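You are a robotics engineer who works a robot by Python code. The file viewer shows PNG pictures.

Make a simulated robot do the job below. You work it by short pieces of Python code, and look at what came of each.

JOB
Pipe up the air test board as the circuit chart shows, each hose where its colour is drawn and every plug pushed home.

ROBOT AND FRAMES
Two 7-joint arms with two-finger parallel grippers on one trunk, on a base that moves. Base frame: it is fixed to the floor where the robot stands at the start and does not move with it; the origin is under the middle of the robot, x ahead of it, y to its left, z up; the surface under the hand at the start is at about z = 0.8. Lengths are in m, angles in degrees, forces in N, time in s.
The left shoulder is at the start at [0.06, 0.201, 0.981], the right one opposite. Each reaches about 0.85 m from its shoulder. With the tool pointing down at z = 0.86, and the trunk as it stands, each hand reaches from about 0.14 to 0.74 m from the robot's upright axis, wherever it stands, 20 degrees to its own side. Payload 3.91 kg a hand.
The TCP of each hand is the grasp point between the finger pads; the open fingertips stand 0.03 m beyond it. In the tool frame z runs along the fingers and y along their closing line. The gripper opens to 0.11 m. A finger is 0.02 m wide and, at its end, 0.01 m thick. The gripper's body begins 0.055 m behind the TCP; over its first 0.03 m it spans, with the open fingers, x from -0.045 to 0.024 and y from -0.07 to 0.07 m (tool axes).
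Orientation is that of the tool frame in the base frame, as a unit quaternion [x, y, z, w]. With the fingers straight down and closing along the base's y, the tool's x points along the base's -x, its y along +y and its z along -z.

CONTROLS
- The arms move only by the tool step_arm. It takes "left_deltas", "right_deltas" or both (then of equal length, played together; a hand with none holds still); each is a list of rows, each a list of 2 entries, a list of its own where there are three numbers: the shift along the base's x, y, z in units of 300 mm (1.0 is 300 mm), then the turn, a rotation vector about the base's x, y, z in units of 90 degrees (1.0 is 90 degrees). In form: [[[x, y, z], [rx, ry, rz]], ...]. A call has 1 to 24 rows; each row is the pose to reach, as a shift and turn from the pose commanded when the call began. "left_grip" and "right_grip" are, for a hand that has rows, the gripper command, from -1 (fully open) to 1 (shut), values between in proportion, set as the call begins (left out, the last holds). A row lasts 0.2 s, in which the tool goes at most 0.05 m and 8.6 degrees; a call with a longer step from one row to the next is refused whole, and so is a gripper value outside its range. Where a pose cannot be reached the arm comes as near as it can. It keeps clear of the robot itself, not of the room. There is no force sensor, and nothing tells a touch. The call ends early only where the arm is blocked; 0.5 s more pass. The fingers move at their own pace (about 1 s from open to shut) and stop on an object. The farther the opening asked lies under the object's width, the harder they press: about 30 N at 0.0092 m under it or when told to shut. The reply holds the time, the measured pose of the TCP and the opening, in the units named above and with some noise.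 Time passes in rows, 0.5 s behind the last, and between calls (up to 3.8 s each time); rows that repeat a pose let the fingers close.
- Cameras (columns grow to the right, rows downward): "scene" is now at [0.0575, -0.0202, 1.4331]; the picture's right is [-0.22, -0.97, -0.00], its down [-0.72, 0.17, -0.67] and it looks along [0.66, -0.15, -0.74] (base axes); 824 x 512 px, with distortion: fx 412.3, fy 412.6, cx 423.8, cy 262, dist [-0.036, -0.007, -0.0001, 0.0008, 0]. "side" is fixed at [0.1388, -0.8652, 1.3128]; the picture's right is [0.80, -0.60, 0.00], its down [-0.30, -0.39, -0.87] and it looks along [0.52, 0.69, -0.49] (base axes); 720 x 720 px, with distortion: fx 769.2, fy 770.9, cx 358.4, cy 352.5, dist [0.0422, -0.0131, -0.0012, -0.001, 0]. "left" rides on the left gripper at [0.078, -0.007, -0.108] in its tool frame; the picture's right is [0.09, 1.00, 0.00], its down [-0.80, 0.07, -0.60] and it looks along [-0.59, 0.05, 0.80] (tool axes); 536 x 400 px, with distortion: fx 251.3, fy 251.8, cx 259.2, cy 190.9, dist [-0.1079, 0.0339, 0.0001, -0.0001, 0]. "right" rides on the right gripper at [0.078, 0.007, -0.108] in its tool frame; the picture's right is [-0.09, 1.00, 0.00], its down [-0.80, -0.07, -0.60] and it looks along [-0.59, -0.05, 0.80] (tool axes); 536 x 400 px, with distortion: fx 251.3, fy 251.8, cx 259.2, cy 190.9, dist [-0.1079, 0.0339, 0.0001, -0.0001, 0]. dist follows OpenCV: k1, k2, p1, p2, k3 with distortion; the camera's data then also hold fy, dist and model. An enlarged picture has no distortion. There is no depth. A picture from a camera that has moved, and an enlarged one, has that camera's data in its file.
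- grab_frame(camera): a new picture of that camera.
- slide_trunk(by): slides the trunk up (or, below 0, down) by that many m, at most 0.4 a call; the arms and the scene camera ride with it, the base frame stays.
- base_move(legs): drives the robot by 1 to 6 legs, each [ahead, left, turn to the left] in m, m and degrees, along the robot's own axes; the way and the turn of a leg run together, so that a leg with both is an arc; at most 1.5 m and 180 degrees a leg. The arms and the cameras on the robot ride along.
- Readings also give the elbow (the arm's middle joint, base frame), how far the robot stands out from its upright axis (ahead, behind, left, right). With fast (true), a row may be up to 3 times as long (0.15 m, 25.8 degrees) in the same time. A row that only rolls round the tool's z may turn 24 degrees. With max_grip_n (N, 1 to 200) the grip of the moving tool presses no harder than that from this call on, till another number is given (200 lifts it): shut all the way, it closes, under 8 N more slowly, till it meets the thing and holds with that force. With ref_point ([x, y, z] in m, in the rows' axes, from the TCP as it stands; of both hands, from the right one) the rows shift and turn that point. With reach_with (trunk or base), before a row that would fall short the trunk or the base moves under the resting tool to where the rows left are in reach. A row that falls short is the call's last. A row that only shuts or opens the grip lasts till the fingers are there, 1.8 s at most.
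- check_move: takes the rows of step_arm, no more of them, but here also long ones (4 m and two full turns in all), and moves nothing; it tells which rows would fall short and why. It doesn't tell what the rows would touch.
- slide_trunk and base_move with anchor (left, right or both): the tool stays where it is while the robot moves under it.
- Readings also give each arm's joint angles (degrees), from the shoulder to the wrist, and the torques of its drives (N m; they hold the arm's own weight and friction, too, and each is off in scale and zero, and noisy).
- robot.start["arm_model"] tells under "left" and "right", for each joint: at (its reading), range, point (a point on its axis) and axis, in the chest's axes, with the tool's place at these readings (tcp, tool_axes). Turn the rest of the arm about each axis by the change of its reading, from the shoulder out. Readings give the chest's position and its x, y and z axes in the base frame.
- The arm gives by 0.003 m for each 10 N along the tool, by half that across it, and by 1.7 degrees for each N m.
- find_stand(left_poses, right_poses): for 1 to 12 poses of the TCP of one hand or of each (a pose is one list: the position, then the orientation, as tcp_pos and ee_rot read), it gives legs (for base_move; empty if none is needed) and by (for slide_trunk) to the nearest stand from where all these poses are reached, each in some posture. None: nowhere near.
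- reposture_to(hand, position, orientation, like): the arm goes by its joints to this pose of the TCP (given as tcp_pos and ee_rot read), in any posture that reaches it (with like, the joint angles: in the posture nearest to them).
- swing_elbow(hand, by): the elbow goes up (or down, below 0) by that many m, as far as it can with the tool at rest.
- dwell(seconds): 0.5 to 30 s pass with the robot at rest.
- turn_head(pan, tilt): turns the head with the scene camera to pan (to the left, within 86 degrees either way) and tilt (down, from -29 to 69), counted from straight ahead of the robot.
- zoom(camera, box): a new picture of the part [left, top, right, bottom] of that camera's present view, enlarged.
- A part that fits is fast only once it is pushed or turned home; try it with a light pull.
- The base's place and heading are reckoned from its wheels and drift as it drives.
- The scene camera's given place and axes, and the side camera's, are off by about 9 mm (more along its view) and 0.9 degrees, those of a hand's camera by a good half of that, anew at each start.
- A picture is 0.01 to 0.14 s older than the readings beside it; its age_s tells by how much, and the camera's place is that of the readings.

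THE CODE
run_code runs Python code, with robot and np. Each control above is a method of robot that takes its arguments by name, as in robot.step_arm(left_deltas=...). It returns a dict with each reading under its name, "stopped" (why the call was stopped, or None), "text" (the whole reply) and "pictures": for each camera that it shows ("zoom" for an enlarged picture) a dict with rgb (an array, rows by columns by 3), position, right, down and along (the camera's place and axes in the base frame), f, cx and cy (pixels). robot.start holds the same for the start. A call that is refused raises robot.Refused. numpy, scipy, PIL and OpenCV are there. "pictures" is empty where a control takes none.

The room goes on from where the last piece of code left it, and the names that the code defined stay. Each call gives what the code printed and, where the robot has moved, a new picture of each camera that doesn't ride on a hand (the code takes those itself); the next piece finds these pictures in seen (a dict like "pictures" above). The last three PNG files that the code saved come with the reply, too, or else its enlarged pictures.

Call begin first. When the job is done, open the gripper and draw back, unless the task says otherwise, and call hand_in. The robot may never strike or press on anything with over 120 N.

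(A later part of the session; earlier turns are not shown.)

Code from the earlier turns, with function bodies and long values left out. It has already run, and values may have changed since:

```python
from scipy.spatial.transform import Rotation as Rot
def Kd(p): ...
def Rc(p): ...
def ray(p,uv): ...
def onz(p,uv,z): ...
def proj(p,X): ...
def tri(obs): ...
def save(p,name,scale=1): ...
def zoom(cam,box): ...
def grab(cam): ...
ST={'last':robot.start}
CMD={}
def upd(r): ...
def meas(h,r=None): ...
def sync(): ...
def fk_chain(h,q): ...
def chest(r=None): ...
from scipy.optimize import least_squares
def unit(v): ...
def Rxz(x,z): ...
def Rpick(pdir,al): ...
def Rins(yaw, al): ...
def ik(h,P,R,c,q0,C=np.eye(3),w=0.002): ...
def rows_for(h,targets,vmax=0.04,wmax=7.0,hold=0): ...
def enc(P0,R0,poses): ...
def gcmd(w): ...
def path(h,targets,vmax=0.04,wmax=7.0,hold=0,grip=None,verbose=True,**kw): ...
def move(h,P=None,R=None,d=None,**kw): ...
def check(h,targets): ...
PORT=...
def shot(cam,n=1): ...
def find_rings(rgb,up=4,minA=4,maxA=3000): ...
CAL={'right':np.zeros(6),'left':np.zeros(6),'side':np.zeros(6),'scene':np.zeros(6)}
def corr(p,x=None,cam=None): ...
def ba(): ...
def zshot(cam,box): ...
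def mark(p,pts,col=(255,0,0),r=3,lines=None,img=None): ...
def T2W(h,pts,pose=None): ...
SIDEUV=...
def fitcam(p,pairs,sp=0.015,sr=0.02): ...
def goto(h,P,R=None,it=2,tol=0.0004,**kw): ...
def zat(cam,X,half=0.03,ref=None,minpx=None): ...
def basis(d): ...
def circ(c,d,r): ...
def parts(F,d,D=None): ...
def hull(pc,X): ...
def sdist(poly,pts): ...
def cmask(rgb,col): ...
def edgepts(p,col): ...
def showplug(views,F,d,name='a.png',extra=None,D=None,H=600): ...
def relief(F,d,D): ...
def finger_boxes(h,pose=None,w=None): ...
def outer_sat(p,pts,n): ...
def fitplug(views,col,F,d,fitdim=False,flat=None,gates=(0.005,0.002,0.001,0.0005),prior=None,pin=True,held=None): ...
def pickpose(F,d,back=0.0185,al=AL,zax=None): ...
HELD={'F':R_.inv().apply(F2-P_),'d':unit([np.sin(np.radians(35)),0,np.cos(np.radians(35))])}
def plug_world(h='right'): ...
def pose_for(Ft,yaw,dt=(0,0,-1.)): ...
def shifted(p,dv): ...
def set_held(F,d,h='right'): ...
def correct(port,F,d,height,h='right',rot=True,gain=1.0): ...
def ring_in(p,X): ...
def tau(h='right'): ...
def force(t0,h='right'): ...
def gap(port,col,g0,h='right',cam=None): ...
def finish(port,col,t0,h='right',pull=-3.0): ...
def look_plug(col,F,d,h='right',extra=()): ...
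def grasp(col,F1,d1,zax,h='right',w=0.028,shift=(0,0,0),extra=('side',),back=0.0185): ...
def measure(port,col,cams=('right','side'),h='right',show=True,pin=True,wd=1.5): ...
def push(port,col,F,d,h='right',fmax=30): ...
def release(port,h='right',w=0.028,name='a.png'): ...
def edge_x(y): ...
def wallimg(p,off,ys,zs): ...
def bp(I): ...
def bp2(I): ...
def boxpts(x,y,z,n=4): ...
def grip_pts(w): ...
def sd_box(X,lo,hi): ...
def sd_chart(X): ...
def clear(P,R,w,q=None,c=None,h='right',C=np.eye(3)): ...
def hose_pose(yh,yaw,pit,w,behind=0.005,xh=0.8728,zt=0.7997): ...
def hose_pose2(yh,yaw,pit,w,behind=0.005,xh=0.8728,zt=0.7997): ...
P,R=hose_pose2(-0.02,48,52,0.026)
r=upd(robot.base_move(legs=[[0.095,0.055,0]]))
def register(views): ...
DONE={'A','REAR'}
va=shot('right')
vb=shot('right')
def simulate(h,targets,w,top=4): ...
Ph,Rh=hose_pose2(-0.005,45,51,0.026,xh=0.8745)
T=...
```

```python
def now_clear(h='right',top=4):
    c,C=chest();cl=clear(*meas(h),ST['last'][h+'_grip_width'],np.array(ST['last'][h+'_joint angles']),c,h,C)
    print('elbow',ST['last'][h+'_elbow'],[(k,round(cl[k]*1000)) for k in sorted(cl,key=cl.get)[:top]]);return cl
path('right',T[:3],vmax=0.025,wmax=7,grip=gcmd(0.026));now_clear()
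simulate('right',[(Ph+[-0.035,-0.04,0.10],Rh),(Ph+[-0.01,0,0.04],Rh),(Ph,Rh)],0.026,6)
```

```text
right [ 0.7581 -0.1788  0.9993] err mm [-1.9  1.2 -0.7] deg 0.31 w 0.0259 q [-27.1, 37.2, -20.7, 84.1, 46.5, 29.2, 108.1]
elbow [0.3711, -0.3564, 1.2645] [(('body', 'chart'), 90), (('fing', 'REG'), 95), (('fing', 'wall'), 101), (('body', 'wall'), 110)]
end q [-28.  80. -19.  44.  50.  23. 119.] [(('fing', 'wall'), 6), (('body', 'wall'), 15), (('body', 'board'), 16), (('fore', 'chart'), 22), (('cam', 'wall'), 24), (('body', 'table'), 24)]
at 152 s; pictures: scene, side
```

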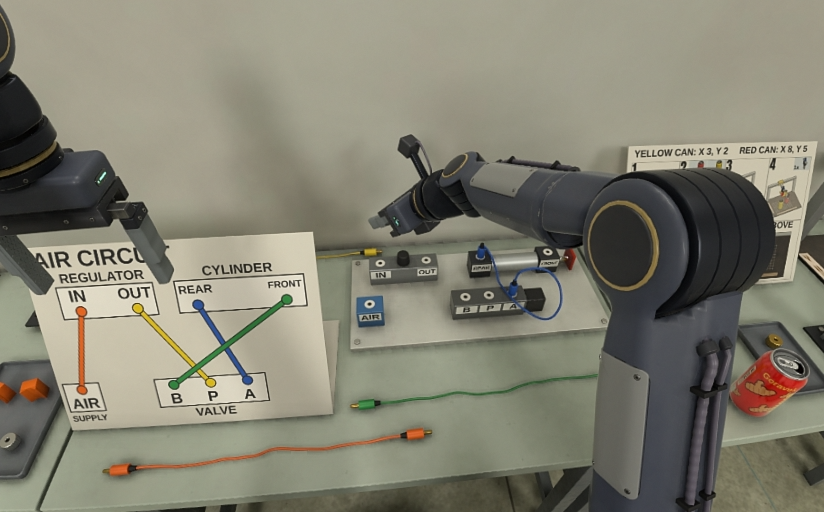

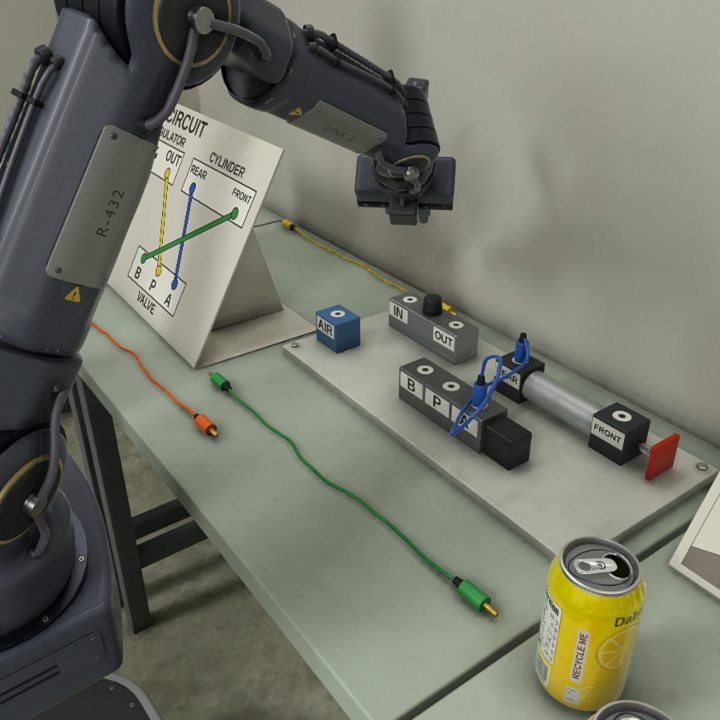

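```python
move('right',Ph+[-0.04,-0.06,0.10],vmax=0.02);now_clear()
move('right',Ph+[-0.02,-0.02,0.06],vmax=0.012);now_clear()
goto('right',Ph+[-0.008,0,0.035],vmax=0.01,hold=3,it=1);now_clear(top=6)
v=zat('right',(0.875,-0.005,0.805),0.05);save(v,'a.png',2)
save(zshot('side',[250,130,490,370]),'b.png')
```

```text
right [ 0.8188 -0.0678  0.9265] err mm [0.5 0.  0.1] deg 0.44 w 0.0259 q [-30.2, 59.1, -19.6, 65.1, 48.7, 24.6, 115.1]
elbow [0.441, -0.2768, 1.1958] [(('fing', 'wall'), 44), (('body', 'wall'), 53), (('fore', 'chart'), 59), (('cam', 'wall'), 61)]
right [ 0.8378 -0.0283  0.8861] err mm [-0.5 -0.5 -0.3] deg 0.44 w 0.0259 q [-30.7, 68.8, -20.3, 55.5, 49.0, 24.0, 118.6]
elbow [0.4617, -0.246, 1.1491] [(('fing', 'wall'), 26), (('fore', 'chart'), 32), (('body', 'wall'), 35), (('cam', 'wall'), 43)]
right at [ 0.8499 -0.0069  0.8604] err [-0.4  0.9 -1. ] rot err [-0.35  0.16 -0.21] w 0.0259 q [-30.6, 75.4, -21.5, 48.0, 48.7, 24.5, 121.7]
elbow [0.4689, -0.2253, 1.1212] [(('fing', 'wall'), 15), (('fore', 'chart'), 21), (('body', 'wall'), 24), (('cam', 'wall'), 32), (('body', 'REG'), 47), (('body', 'board'), 48)]
at 157 s; pictures: scene, side, a.png, b.png
```

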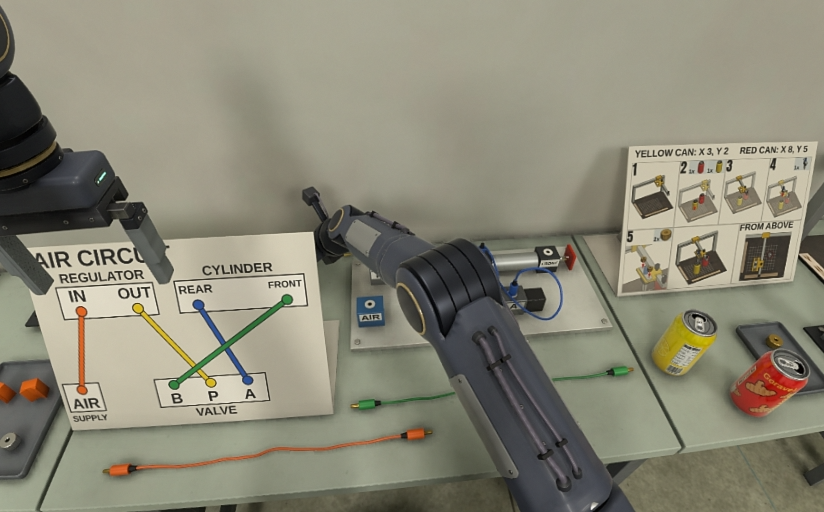

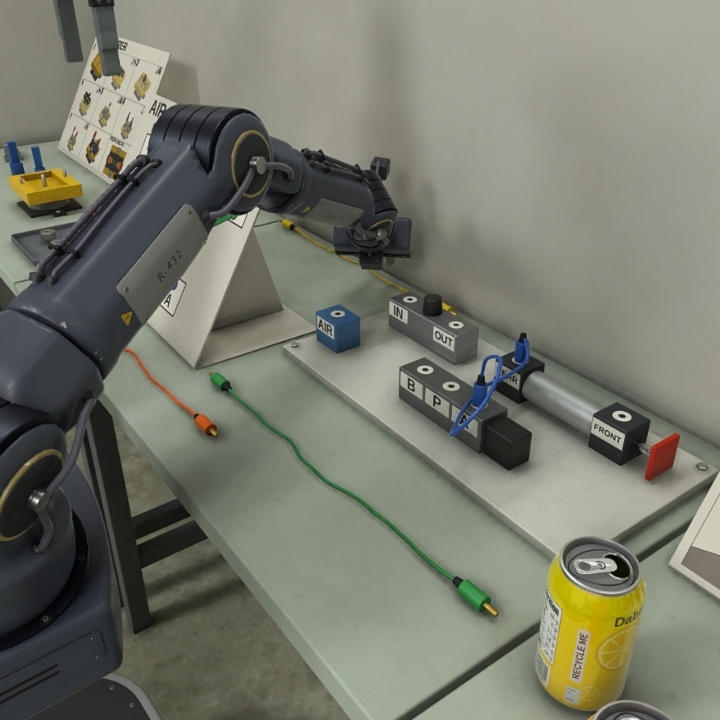

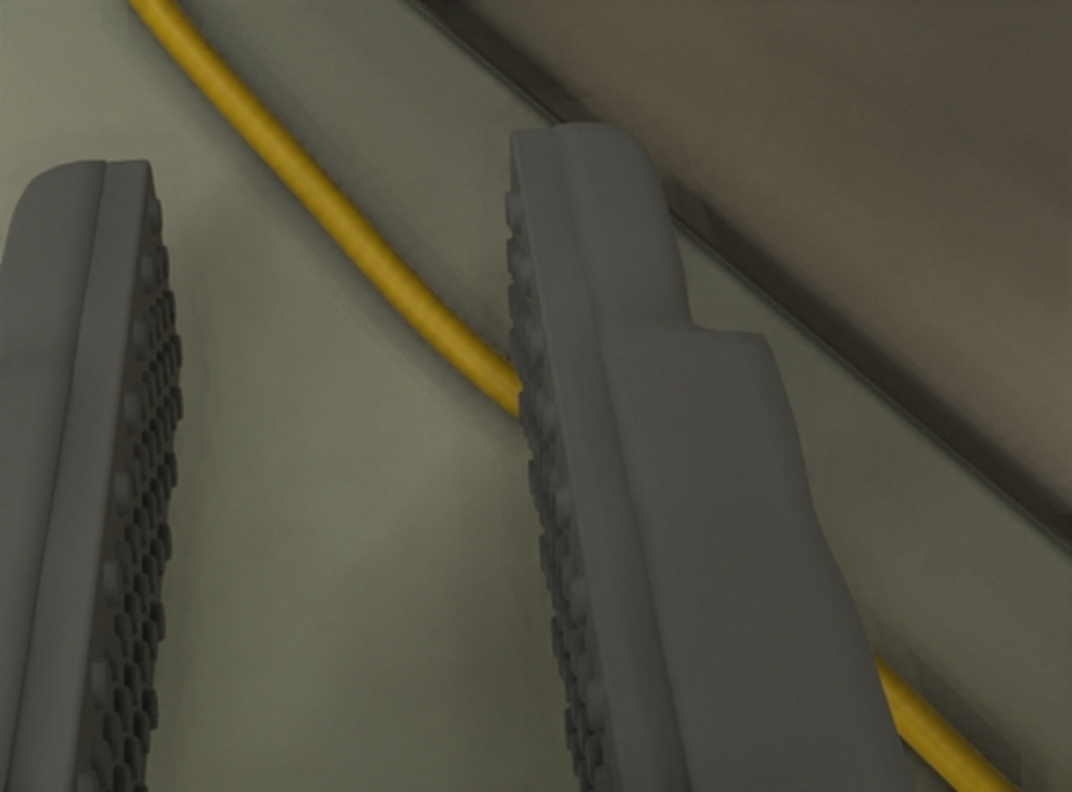

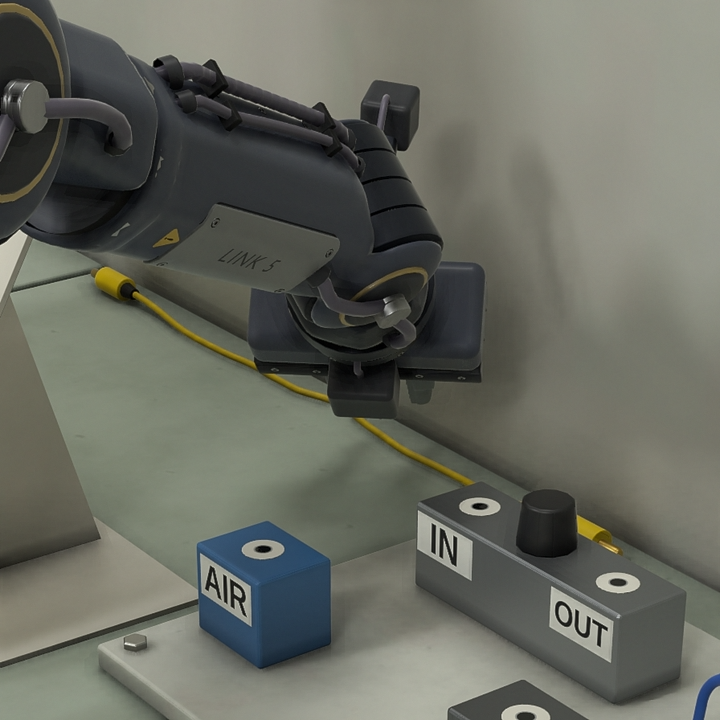

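```python
cv=corr(v)
H=np.array([onz(cv,np.array(uv)/2,0.8022) for uv in[(150,5),(250,125),(350,230),(430,322),(505,385),(890,692),(985,785)]]);print(H)
E_=np.array([onz(cv,np.array(uv)/2,0.8) for uv in[(405,0),(545,115),(690,235),(880,390),(1070,548)]]);print(E_,edge_x(E_[:,1]))
# hose radius
a=onz(cv,np.array((332,240))/2,0.8022);b=onz(cv,np.array((362,213))/2,0.8022);print('dia',np.linalg.norm(a-b))
xh=np.interp(-0.003,H[::-1,1],H[::-1,0]);print(xh)
Ph,Rh=hose_pose2(-0.003,45,51,0.026,behind=0.006,xh=xh)
G=Rh.apply(grip_pts(0.026)['fing'])+Ph;print(Ph,'finger max x',G[:,0].max())
print([ (Rh.apply(c_)+Ph).round(4) for c_ in([-0.01,0.013,0.03],[-0.01,0.023,0.03],[-0.01,-0.013,0.03],[-0.01,0,0.03])])
```

```text
[[ 0.8822  0.0521  0.8022]
 [ 0.879   0.0351  0.8022]
 [ 0.8771  0.0199  0.8022]
 [ 0.875   0.0075  0.8022]
 [ 0.8749 -0.0022  0.8022]
 [ 0.8755 -0.0481  0.8022]
 [ 0.8744 -0.0596  0.8022]]
[[ 0.9003  0.0328  0.8   ]
 [ 0.8998  0.0134  0.8   ]
 [ 0.8992 -0.0058  0.8   ]
 [ 0.8986 -0.0298  0.8   ]
 [ 0.8978 -0.0526  0.8   ]] [0.8973 0.8967 0.8961 0.8954 0.8947]
dia 0.004115370503543846
0.8748646516796493
[ 0.8596 -0.0058  0.8264] finger max x 0.896835653812521
[array([ 0.8809, -0.003 ,  0.7997]), array([ 0.8879, -0.0101,  0.7997]), array([0.8625, 0.0154, 0.7997]), array([0.8717, 0.0062, 0.7997])]
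at 157 s; pictures: none, as the robot has not moved
```

```python
HELD['F']=np.array([-0.01,0,0.03])
goto('right',Ph+[0,0,0.015],Rh,vmax=0.006,it=1)
goto('right',Ph+[0,0,0.006],Rh,vmax=0.003,it=1);t0=tau()
for i in range(7):
    move('right',d=(0,0,-0.0015),vmax=0.001,hold=1,verbose=False);f=force(t0)
    print(meas('right')[0],np.round(f,1),np.round((meas('right')[0]-CMD['right'][0])*1000,1))
    if f[2]>4.5: break
now_clear(top=6)
v=zat('right',(0.872,0.005,0.805),0.04);save(v,'a.png',2)
```

```text
right at [ 0.859  -0.0054  0.8408] err [-0.6  0.4 -0.6] rot err [-0.35  0.16 -0.21] w 0.0259 q [-29.1, 78.8, -21.4, 44.0, 48.7, 24.8, 121.8]
right at [ 0.8582 -0.0049  0.8317] err [-1.4  0.9 -0.7] rot err [-0.3   0.3  -0.15] w 0.0259 q [-28.5, 79.6, -20.5, 44.0, 49.0, 24.0, 120.7]
[ 0.8579 -0.0064  0.832 ] [-1.8 -1.3  1.2] [-1.1  1.2  2.2]
[ 0.8587 -0.0062  0.8293] [-1.3 -1.1  0.9] [-0.3  1.4  1. ]
[ 0.8586 -0.0077  0.8275] [-1.3 -0.9  0.7] [-0.4 -0.1  0.7]
[ 0.8576 -0.0071  0.8272] [-0.8 -0.7  3. ] [-1.4  0.5  1.9]
[ 0.8576 -0.0071  0.8272] [-3.2 -2.   6.7] [-1.4  0.5  3.4]
elbow [0.4825, -0.2273, 1.0896] [(('fing', 'wall'), 7), (('body', 'wall'), 16), (('body', 'board'), 17), (('cam', 'wall'), 24), (('body', 'table'), 25), (('body', 'REG'), 29)]
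at 164 s; pictures: scene, side, a.png
```

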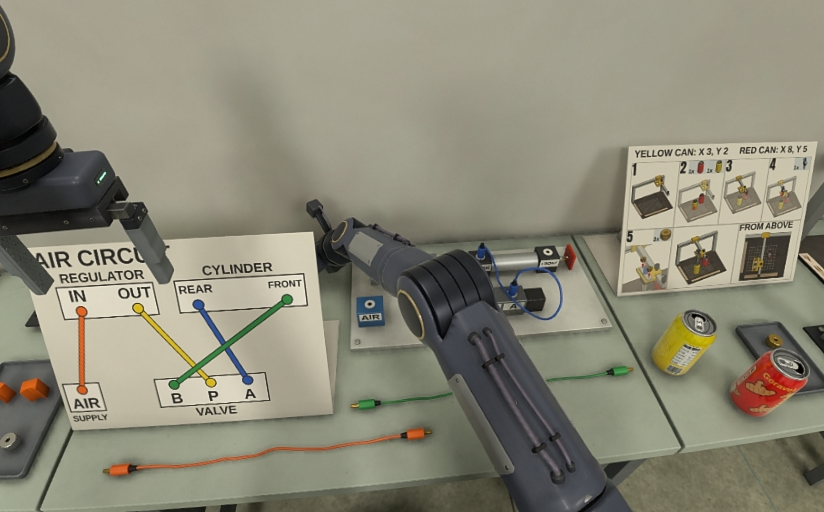

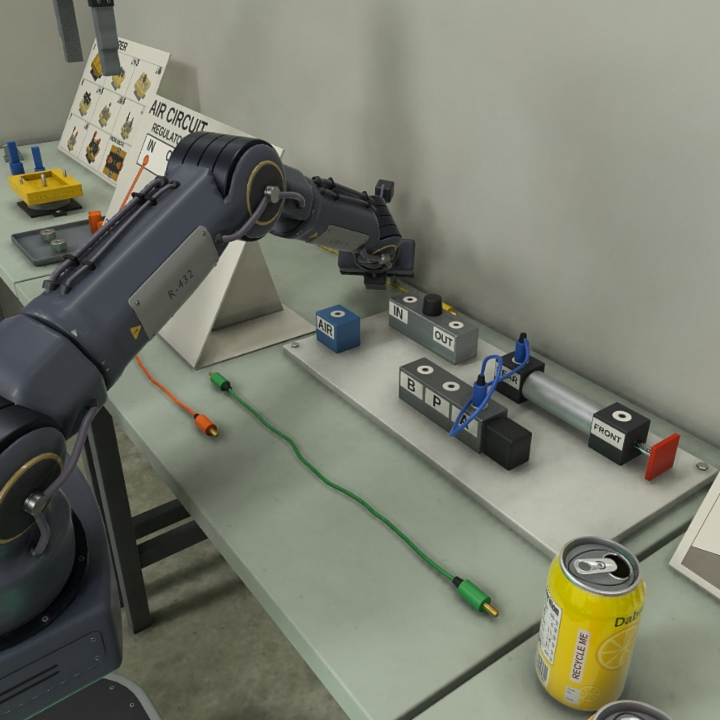

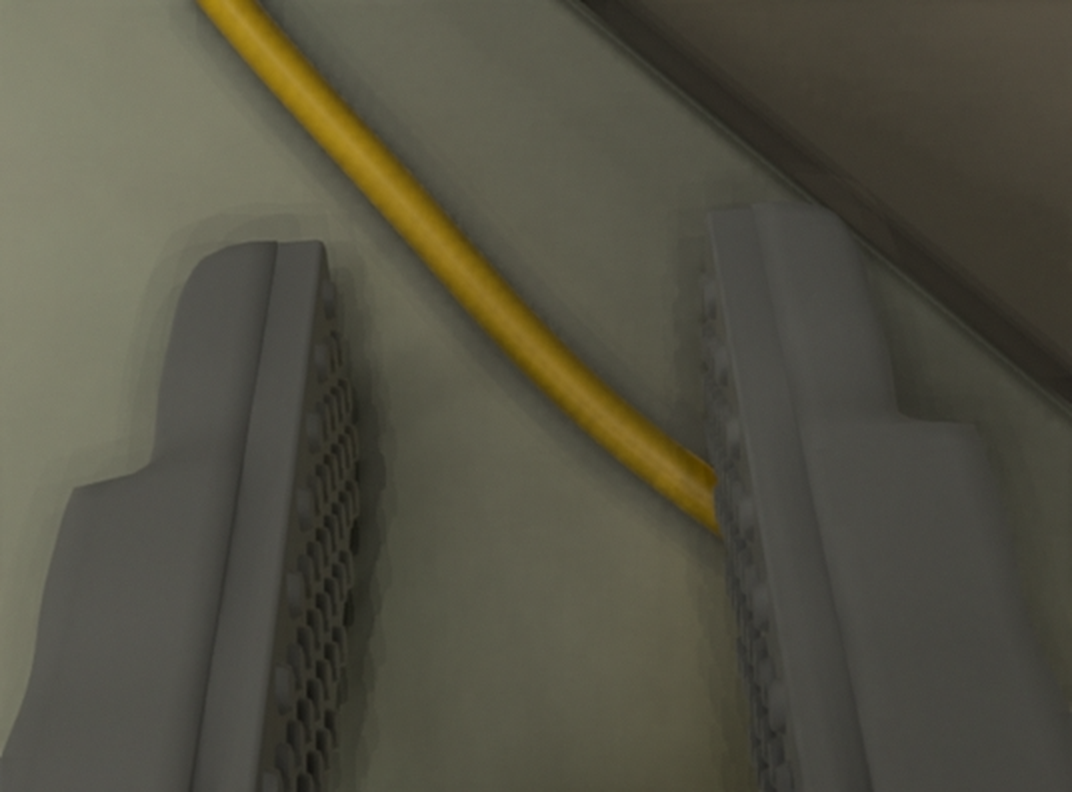

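```python
move('right',d=(0,0,0.0015),hold=1)
move('right',grip=gcmd(0.012),hold=4); va=zat('right',(0.872,0.005,0.805),0.04)
move('right',grip=1,hold=6); vb=zat('right',(0.872,0.005,0.805),0.04)
print(np.round(force(t0),1))
showplug([va,vb],None,None); save(shot('right'),'b.png',2)
```

```text
right [ 0.8576 -0.0071  0.8272] err mm [-1.4  0.5  1.9] deg 0.3 w 0.0258 q [-28.0, 79.8, -19.6, 44.3, 49.3, 23.3, 119.5]
right [ 0.8573 -0.0066  0.8272] err mm [-1.7  1.   1.9] deg 0.3 w 0.0125 q [-28.0, 79.8, -19.6, 44.3, 49.3, 23.2, 119.5]
right [ 0.8576 -0.0069  0.8272] err mm [-1.4  0.7  1.9] deg 0.26 w 0.0014 q [-27.9, 79.8, -19.5, 44.2, 49.3, 23.3, 119.4]
[-3.1 -1.6  5.7]
at 168 s; pictures: scene, side, a.png, b.png
```

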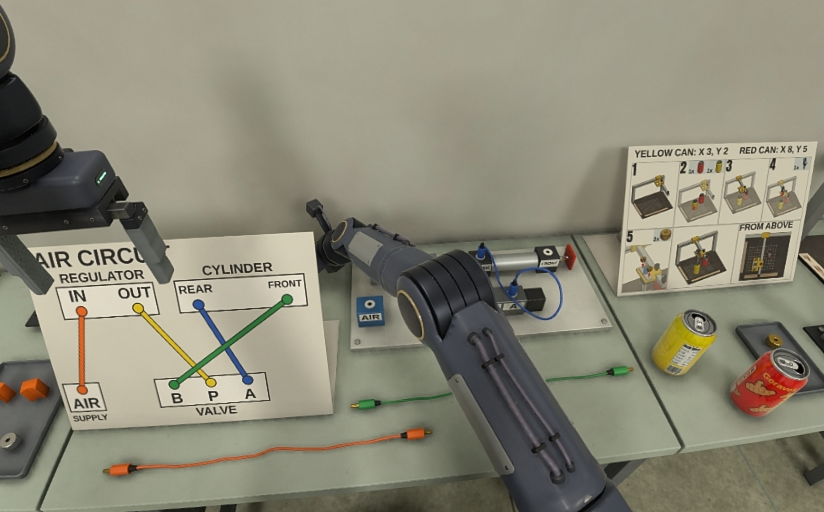

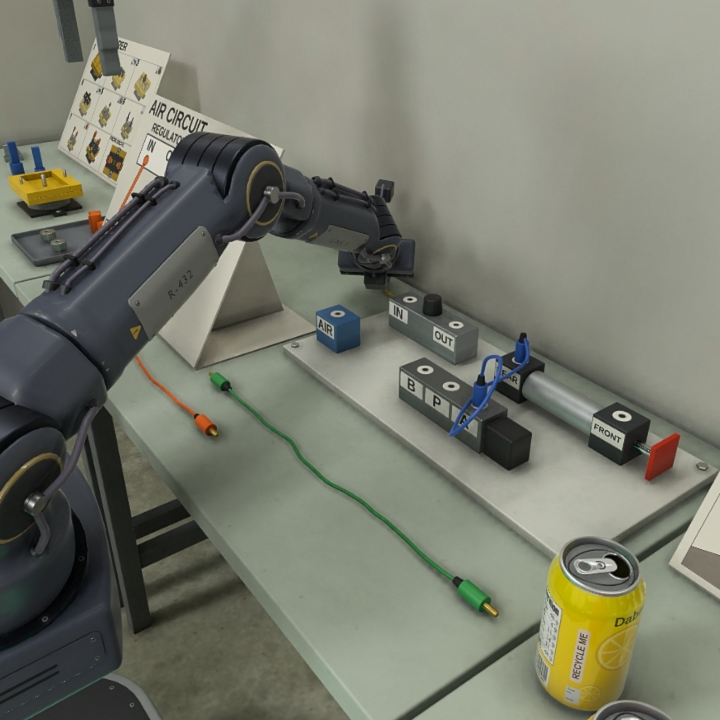

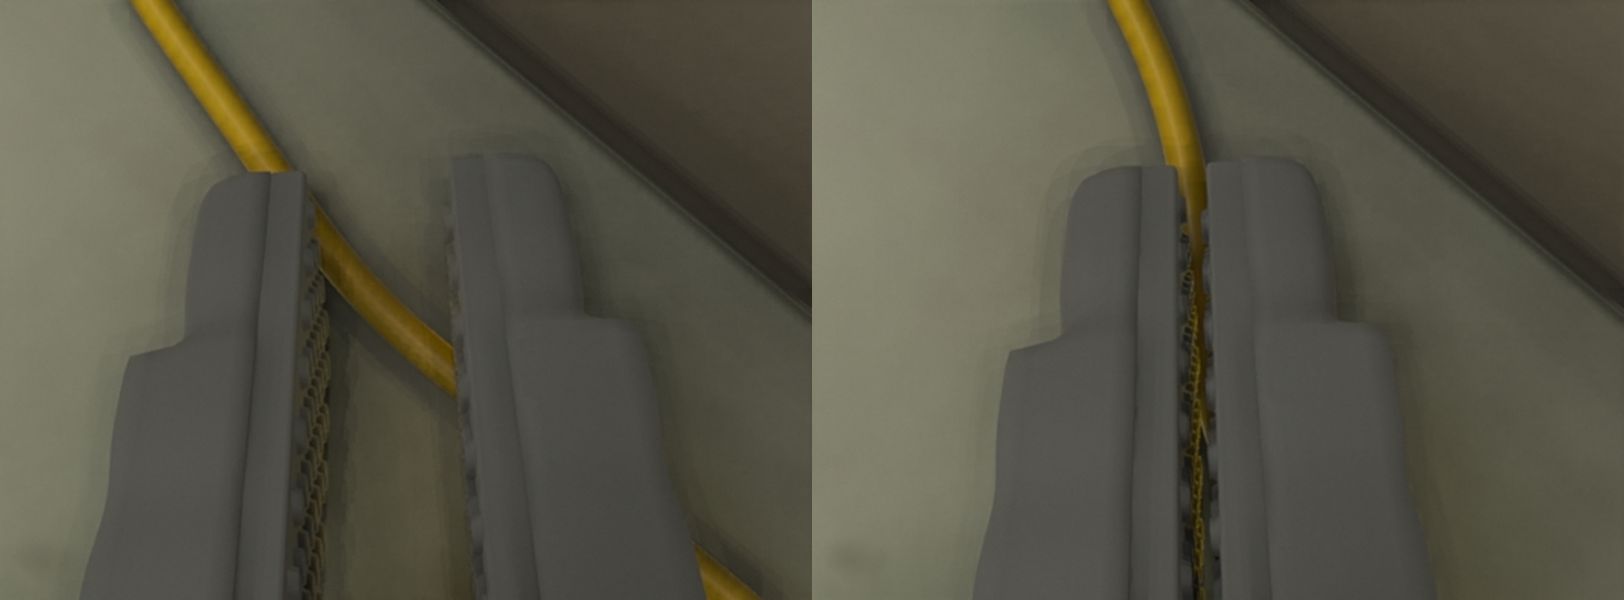

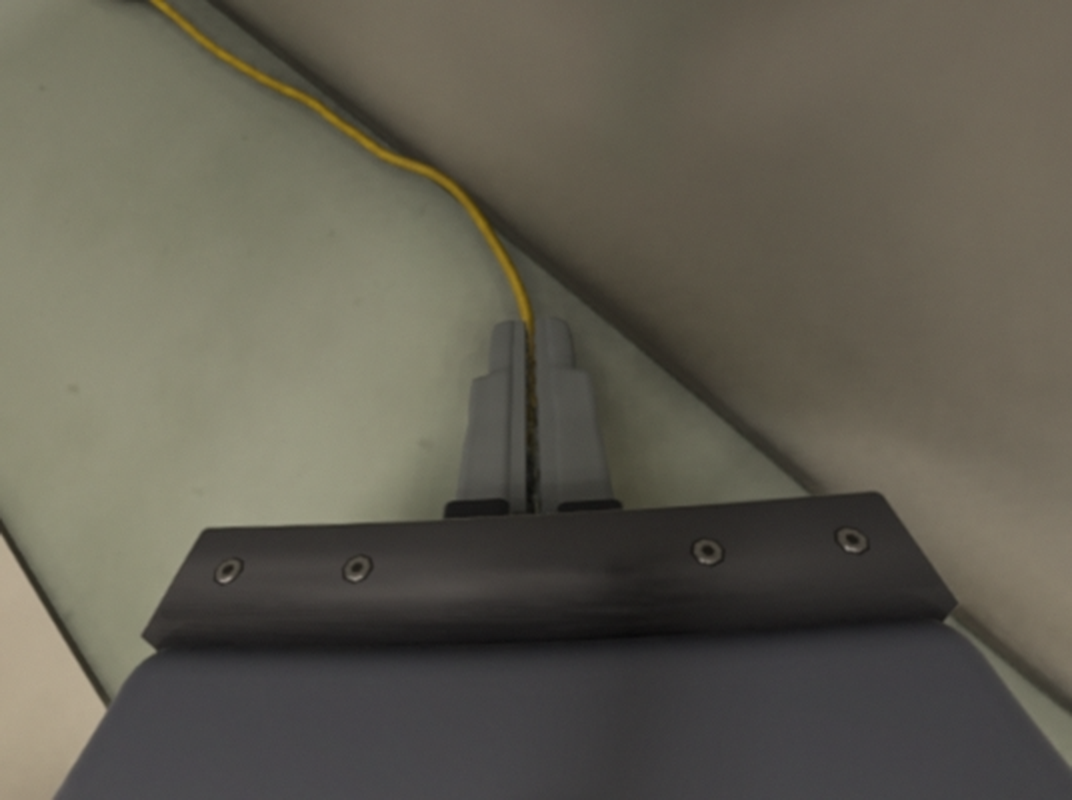

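```python
P0=CMD['right'][0].copy()
T=[(P0+[-0.004,0,0.006],Rh),(P0+[-0.02,-0.012,0.025],Rh),(P0+[-0.03,-0.04,0.06],Rh)]
simulate('right',T,0.002,6)
path('right',T,vmax=0.005,hold=1);now_clear()
save(shot('right'),'a.png',2);save(zshot('side',[250,130,490,370]),'b.png');save(zshot('scene',[280,170,440,300]),'c.png')
```

```text
end q [-28.  66. -16.  61.  50.  22. 113.] [(('fing', 'wall'), 18), (('body', 'wall'), 18), (('body', 'board'), 20), (('cam', 'wall'), 27), (('body', 'REG'), 28), (('body', 'table'), 29)]
right [ 0.8293 -0.0474  0.8853] err mm [ 0.3  0.2 -0. ] deg 0.3 w 0.0011 q [-28.4, 65.4, -16.6, 61.0, 49.5, 21.4, 113.7]
elbow [0.4626, -0.2664, 1.164] [(('body', 'REG'), 33), (('fing', 'wall'), 43), (('body', 'wall'), 43), (('fore', 'chart'), 48)]
at 172 s; pictures: scene, side, a.png, b.png, c.png
```

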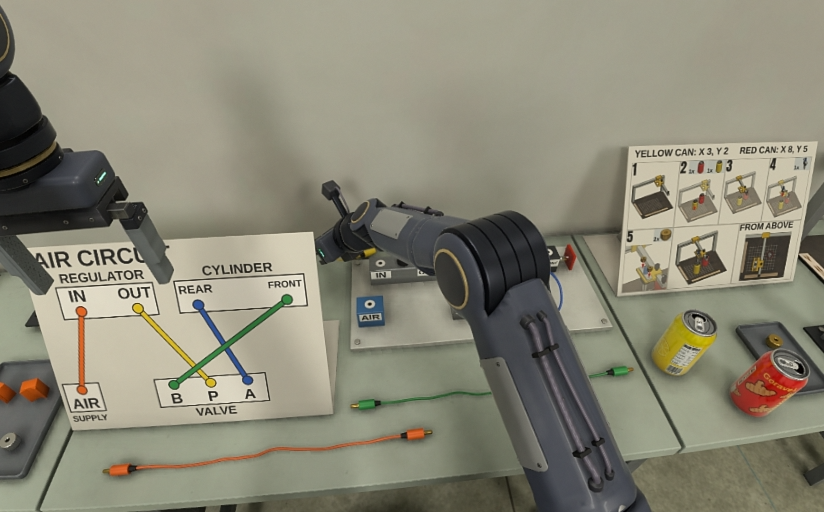

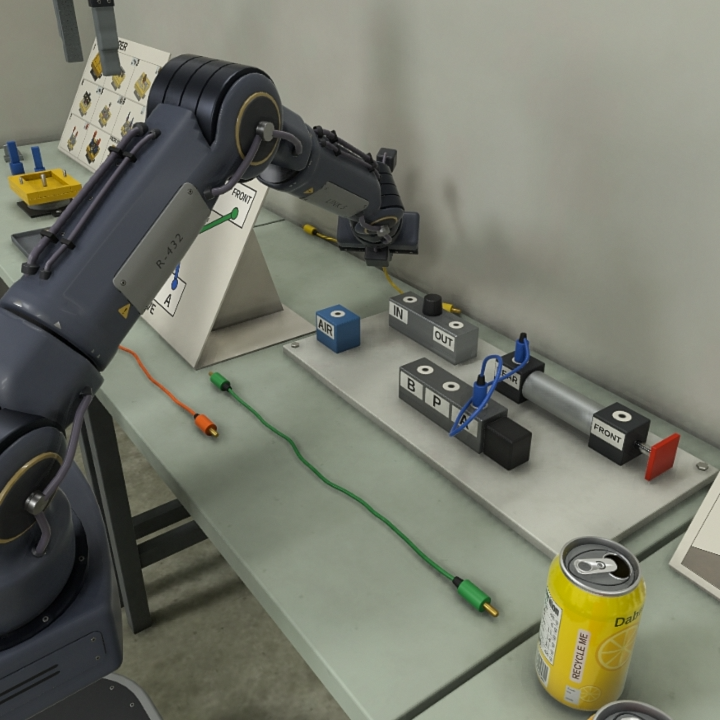

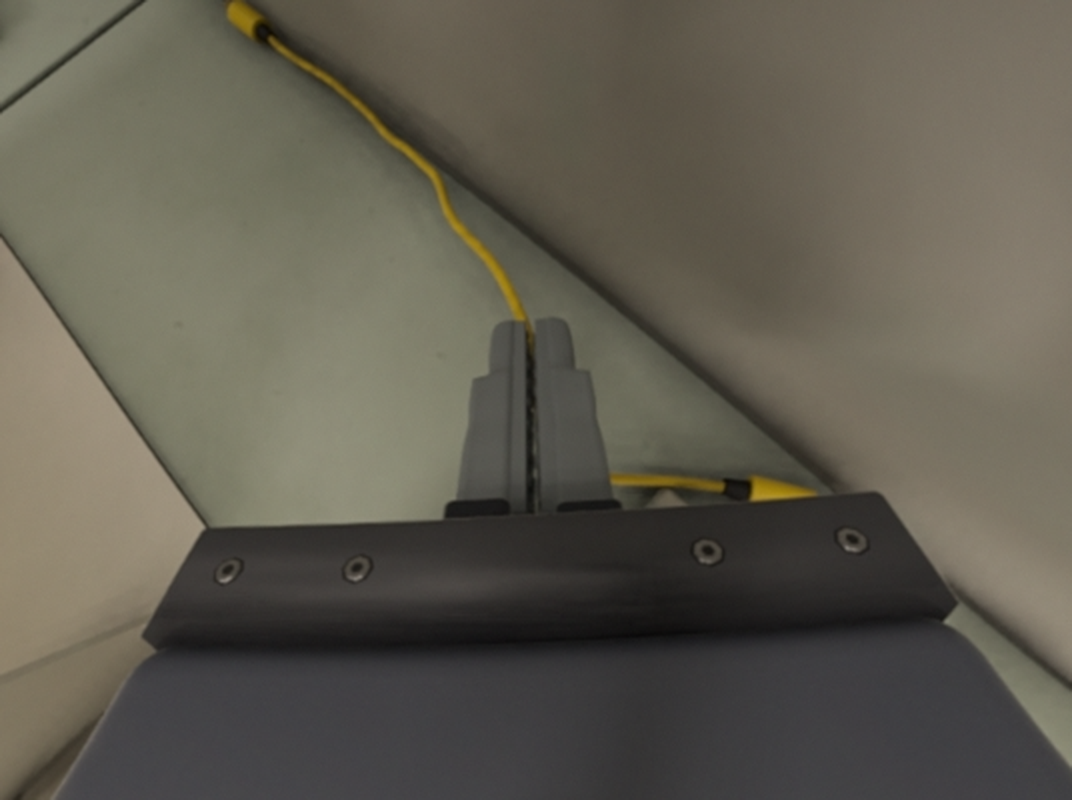

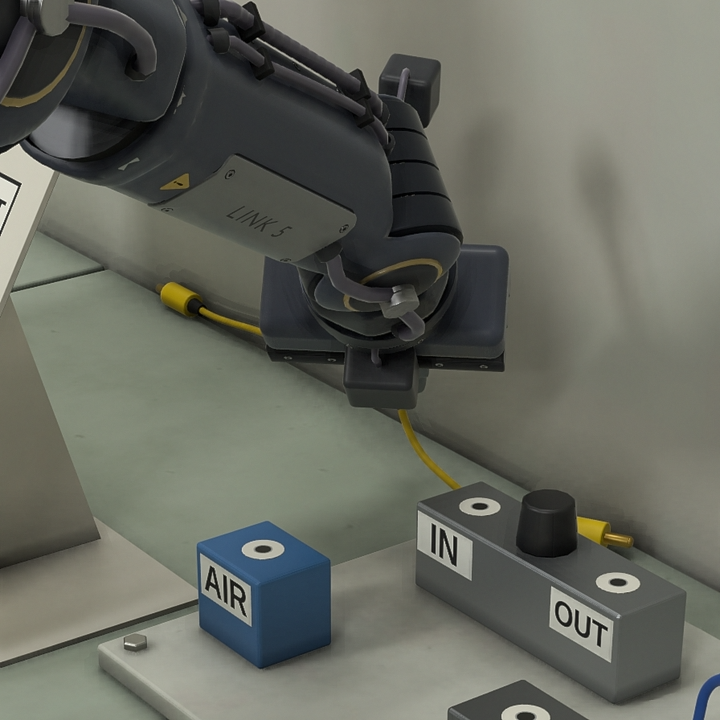

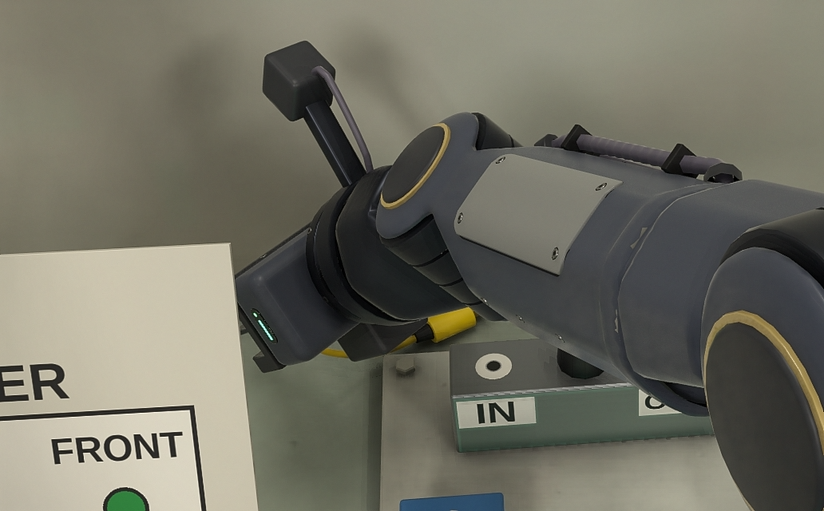

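```python
tipw=T2W('right',np.array([-0.008,0,0.028]))
va=zat('right',tipw,0.02)
for i in range(3):
    r=upd(robot.dwell(seconds=2));print(r['right_grip_width'])
vb=zat('right',tipw,0.02);showplug([va,vb],None,None)
P0=CMD['right'][0].copy()
T=[((0.80,-0.09,0.96),Rh),((0.77,-0.15,1.10),Rh),((0.73,-0.18,1.24),Rh),((0.62,-0.22,1.26),Rh),((0.56,-0.22,1.26),Rh)]
simulate('right',T,0.002,6);check('right',T)
```

```text
0.0011
0.0011
0.0011
end q [-68.  -2. -35.  84.  -4.  58. 162.] [(('body', 'REG'), 43), (('fing', 'wall'), 49), (('body', 'wall'), 49), (('fore', 'chart'), 53), (('body', 'chart'), 55), (('cam', 'wall'), 57)]
every row is in reach
at 178 s; pictures: scene, side, a.png
```

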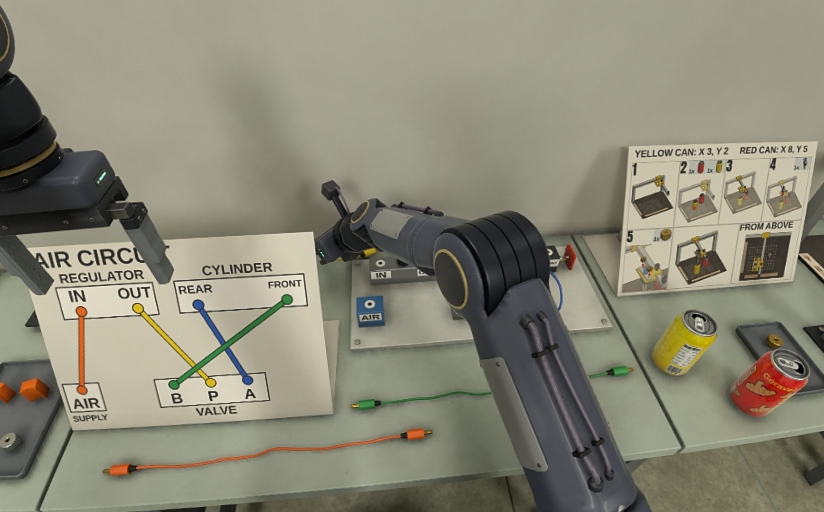

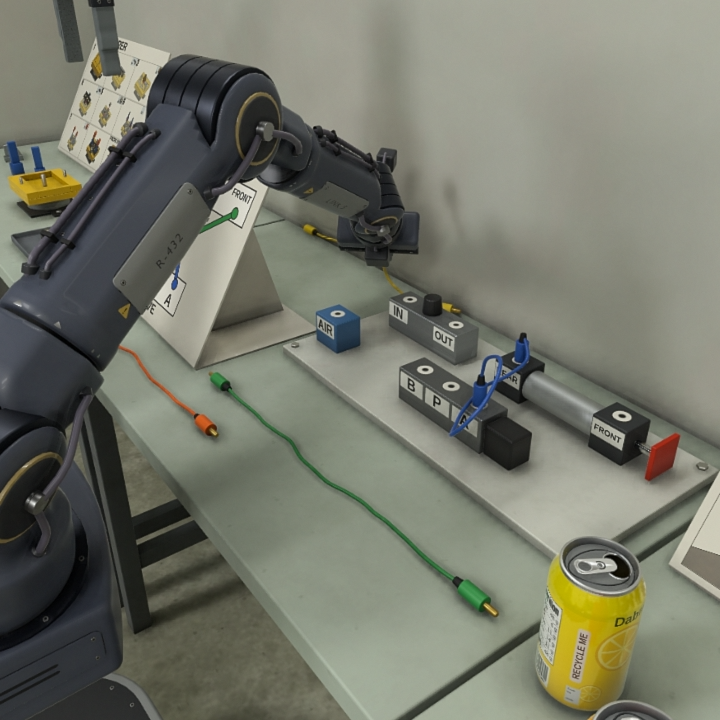

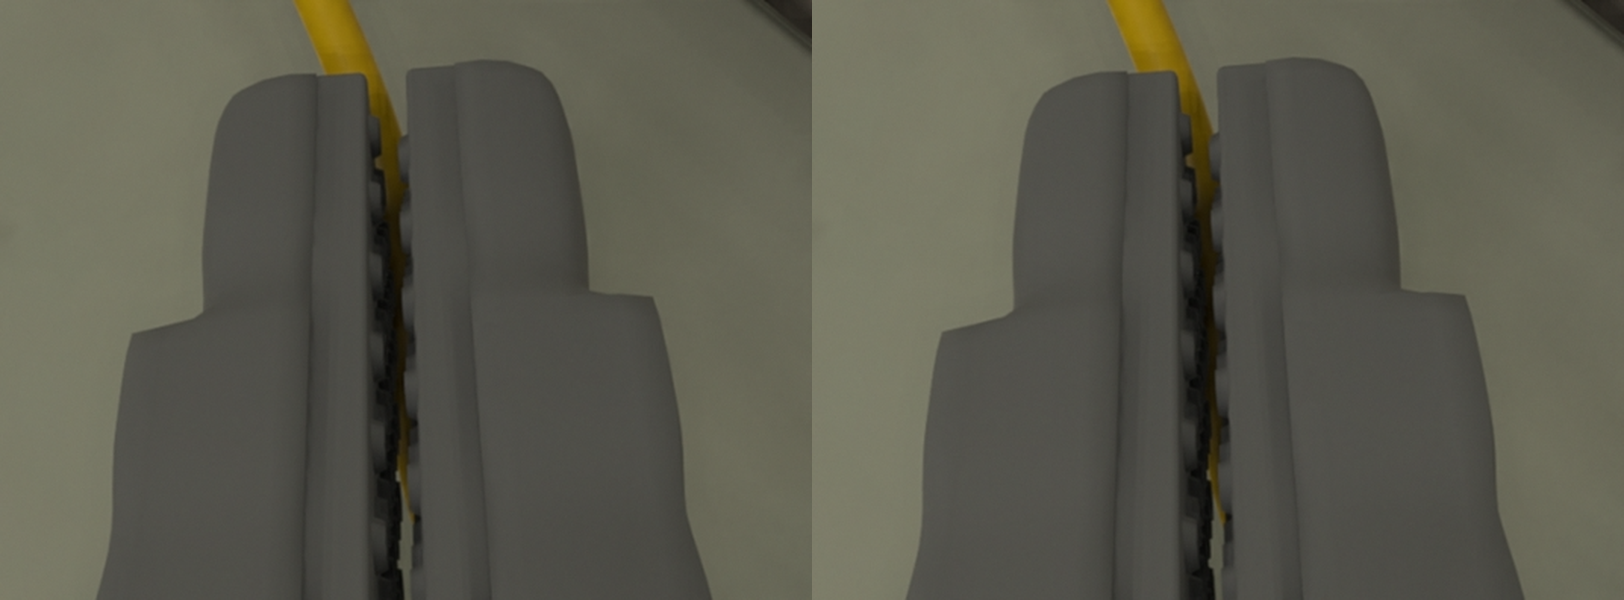

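```python
T=[((0.81,-0.08,0.96),Rh),((0.79,-0.11,1.08),Rh)]
simulate('right',T,0.002,4)
path('right',T,vmax=0.012,hold=1);now_clear()
save(shot('right'),'a.png',2)
```

```text
end q [-38.  45. -31.  63.  39.  41. 129.] [(('body', 'REG'), 44), (('fing', 'wall'), 47), (('body', 'wall'), 47), (('fore', 'chart'), 52)]
right [ 0.7886 -0.1087  1.0806] err mm [-1.4  1.3  0.6] deg 0.3 w 0.0015 q [-38.7, 44.7, -31.1, 63.5, 39.0, 41.1, 129.8]
elbow [0.3756, -0.2934, 1.2576] [(('body', 'chart'), 67), (('fing', 'wall'), 82), (('body', 'wall'), 82), (('cam', 'wall'), 90)]
at 183 s; pictures: scene, side, a.png
```

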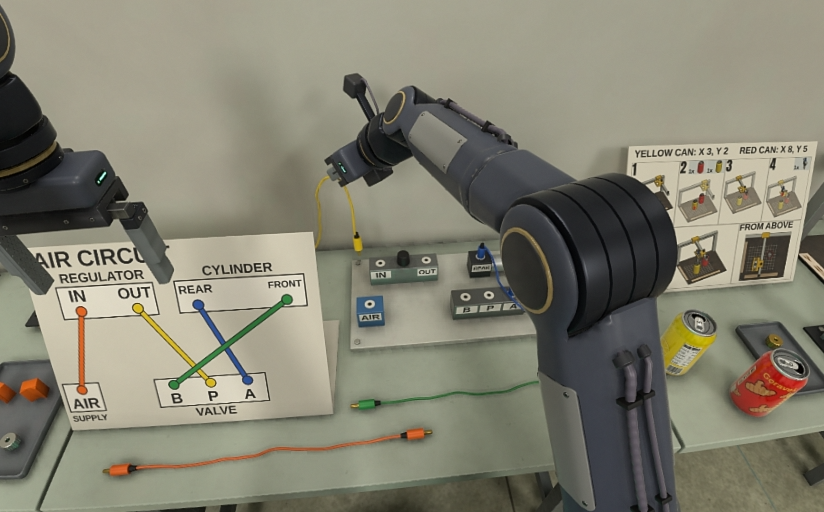

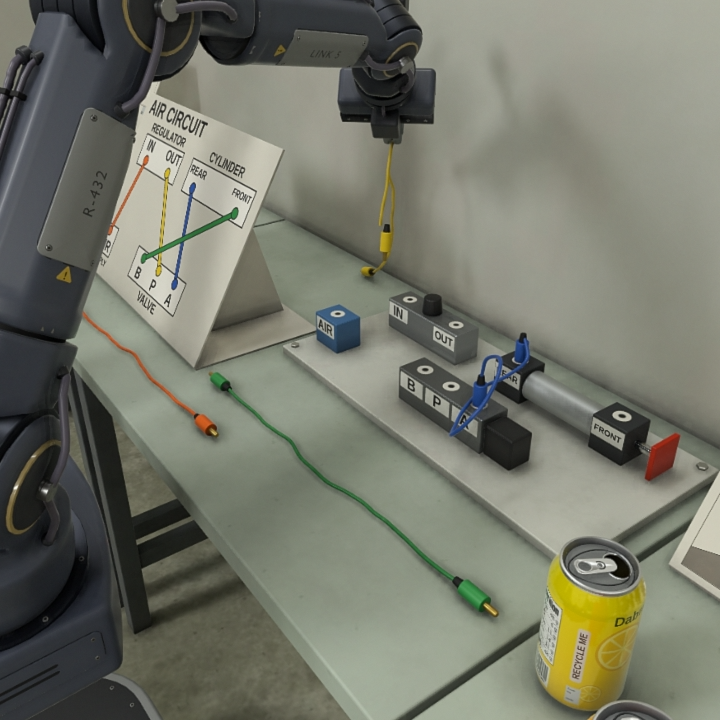

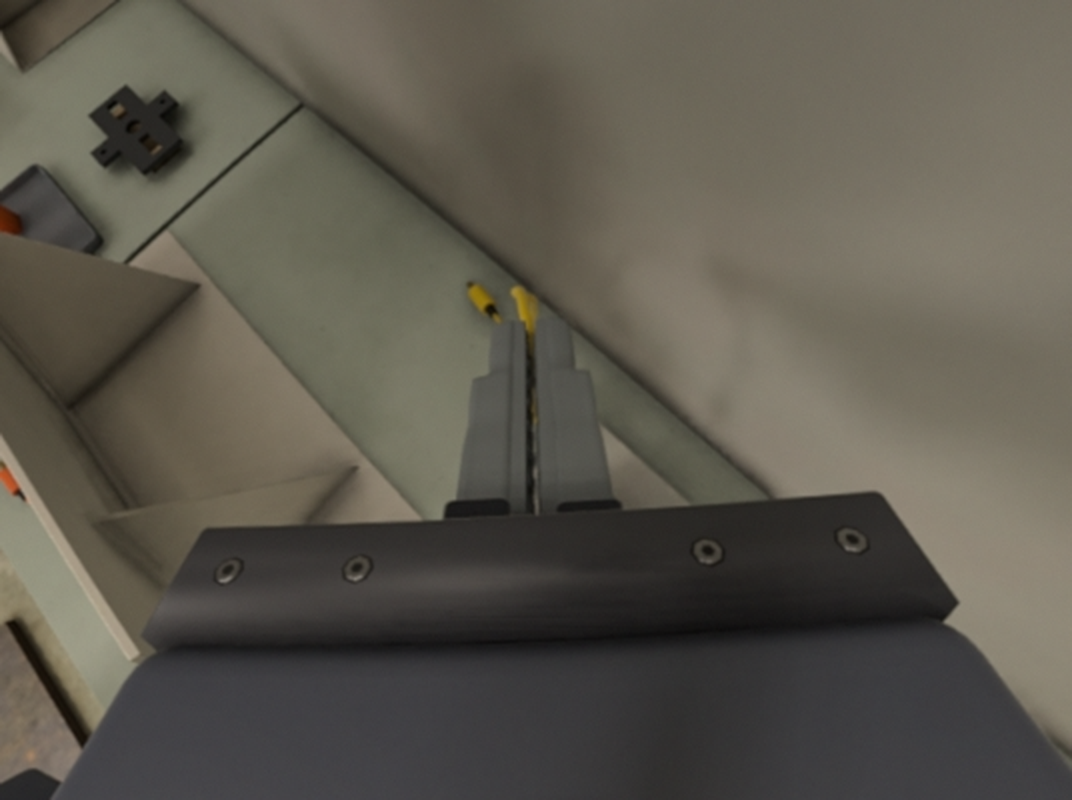

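```python
Rl=Rpick((0.3,0.95),39)
T=[((0.775,-0.115,1.17),Rh),((0.75,-0.15,1.25),Rh)]
T2=[((0.66,-0.20,1.26),Rh),((0.555,-0.21,1.24),Rl)]
simulate('right',T+T2,0.002,4);check('right',T+T2)
path('right',T,vmax=0.01,hold=3);now_clear()
```

```text
end q [-54.   6. -37.  79.  28.  74. 120.] [(('body', 'chart'), 77), (('fing', 'wall'), 83), (('body', 'wall'), 83), (('cam', 'wall'), 92)]
every row is in reach
right [ 0.7492 -0.1512  1.2493] err mm [-0.8 -1.2 -0.7] deg 0.4 w 0.0016 q [-41.6, 37.8, -37.4, 43.0, 30.8, 66.4, 144.3]
elbow [0.3457, -0.3127, 1.2807] [(('fing', 'wall'), 120), (('body', 'wall'), 120), (('cam', 'wall'), 128), (('flange', 'wall'), 181)]
at 193 s; pictures: scene, side
```

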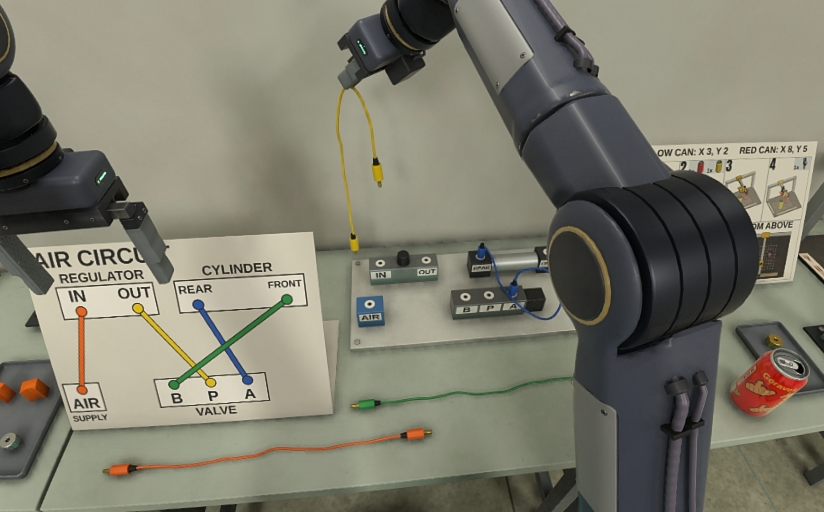

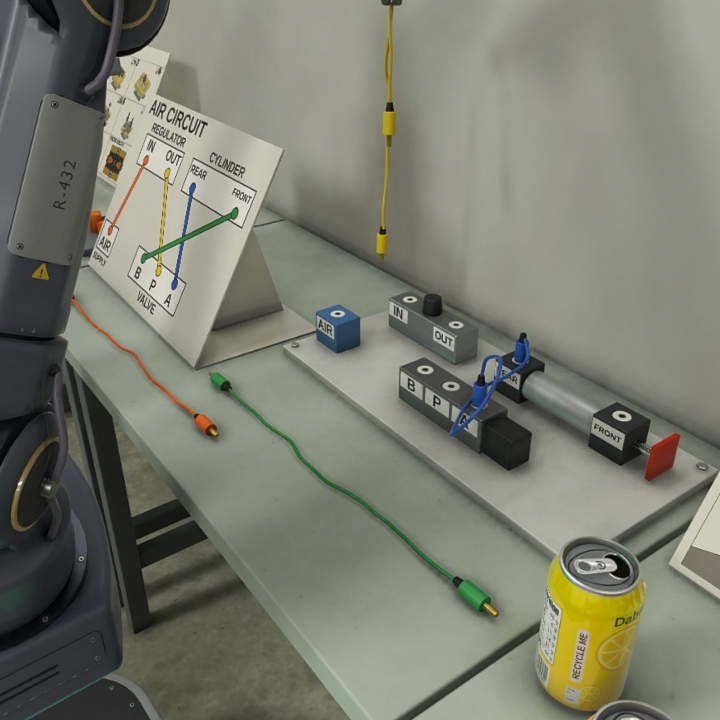

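```python
CAL['scene']=CAL['scene']
scp=shot('scene');sdp=shot('side')
rs=find_rings(scp['rgb']);pairs=[]
for n in PORT:
    if n in DONE: continue
    uv=proj(corr(scp),PORT[n])[0];dd=[np.linalg.norm(c_-uv) for c_,s in rs]
    if dd and min(dd)<6: pairs.append((PORT[n],rs[int(np.argmin(dd))][0]))
print(len(pairs),[np.round(proj(corr(scp),a)[0]-b,1) for a,b in pairs])
print('low tip',tri([(corr(scp),(355,256)),(corr(sdp),(381,262))]),'high tip',tri([(corr(scp),(380,187)),(corr(sdp),(388,147))]))
path('right',T2,vmax=0.012,wmax=3,hold=5);now_clear()
```

```text
5 [array([-0.3, -0.3]), array([-0.3, -0. ]), array([-0.2, -0. ]), array([-0.4,  0. ]), array([-0.4,  0.1])]
low tip (array([ 0.7699, -0.1117,  0.898 ]), [np.float64(0.0020340576591791936), np.float64(0.002034057659179176)]) high tip (array([ 0.7341, -0.1692,  1.0747]), [np.float64(0.0001352277275315839), np.float64(0.00013522772753114278)])
right [ 0.5548 -0.2092  1.2393] err mm [-0.2  0.8 -0.7] deg 0.39 w 0.0016 q [-54.3, 6.1, -36.7, 79.2, 27.0, 73.6, 120.9]
elbow [0.2118, -0.4431, 1.3076] [(('fing', 'chart'), 206), (('body', 'wall'), 286), (('body', 'chart'), 287), (('cam', 'wall'), 312)]
at 203 s; pictures: scene, side
```

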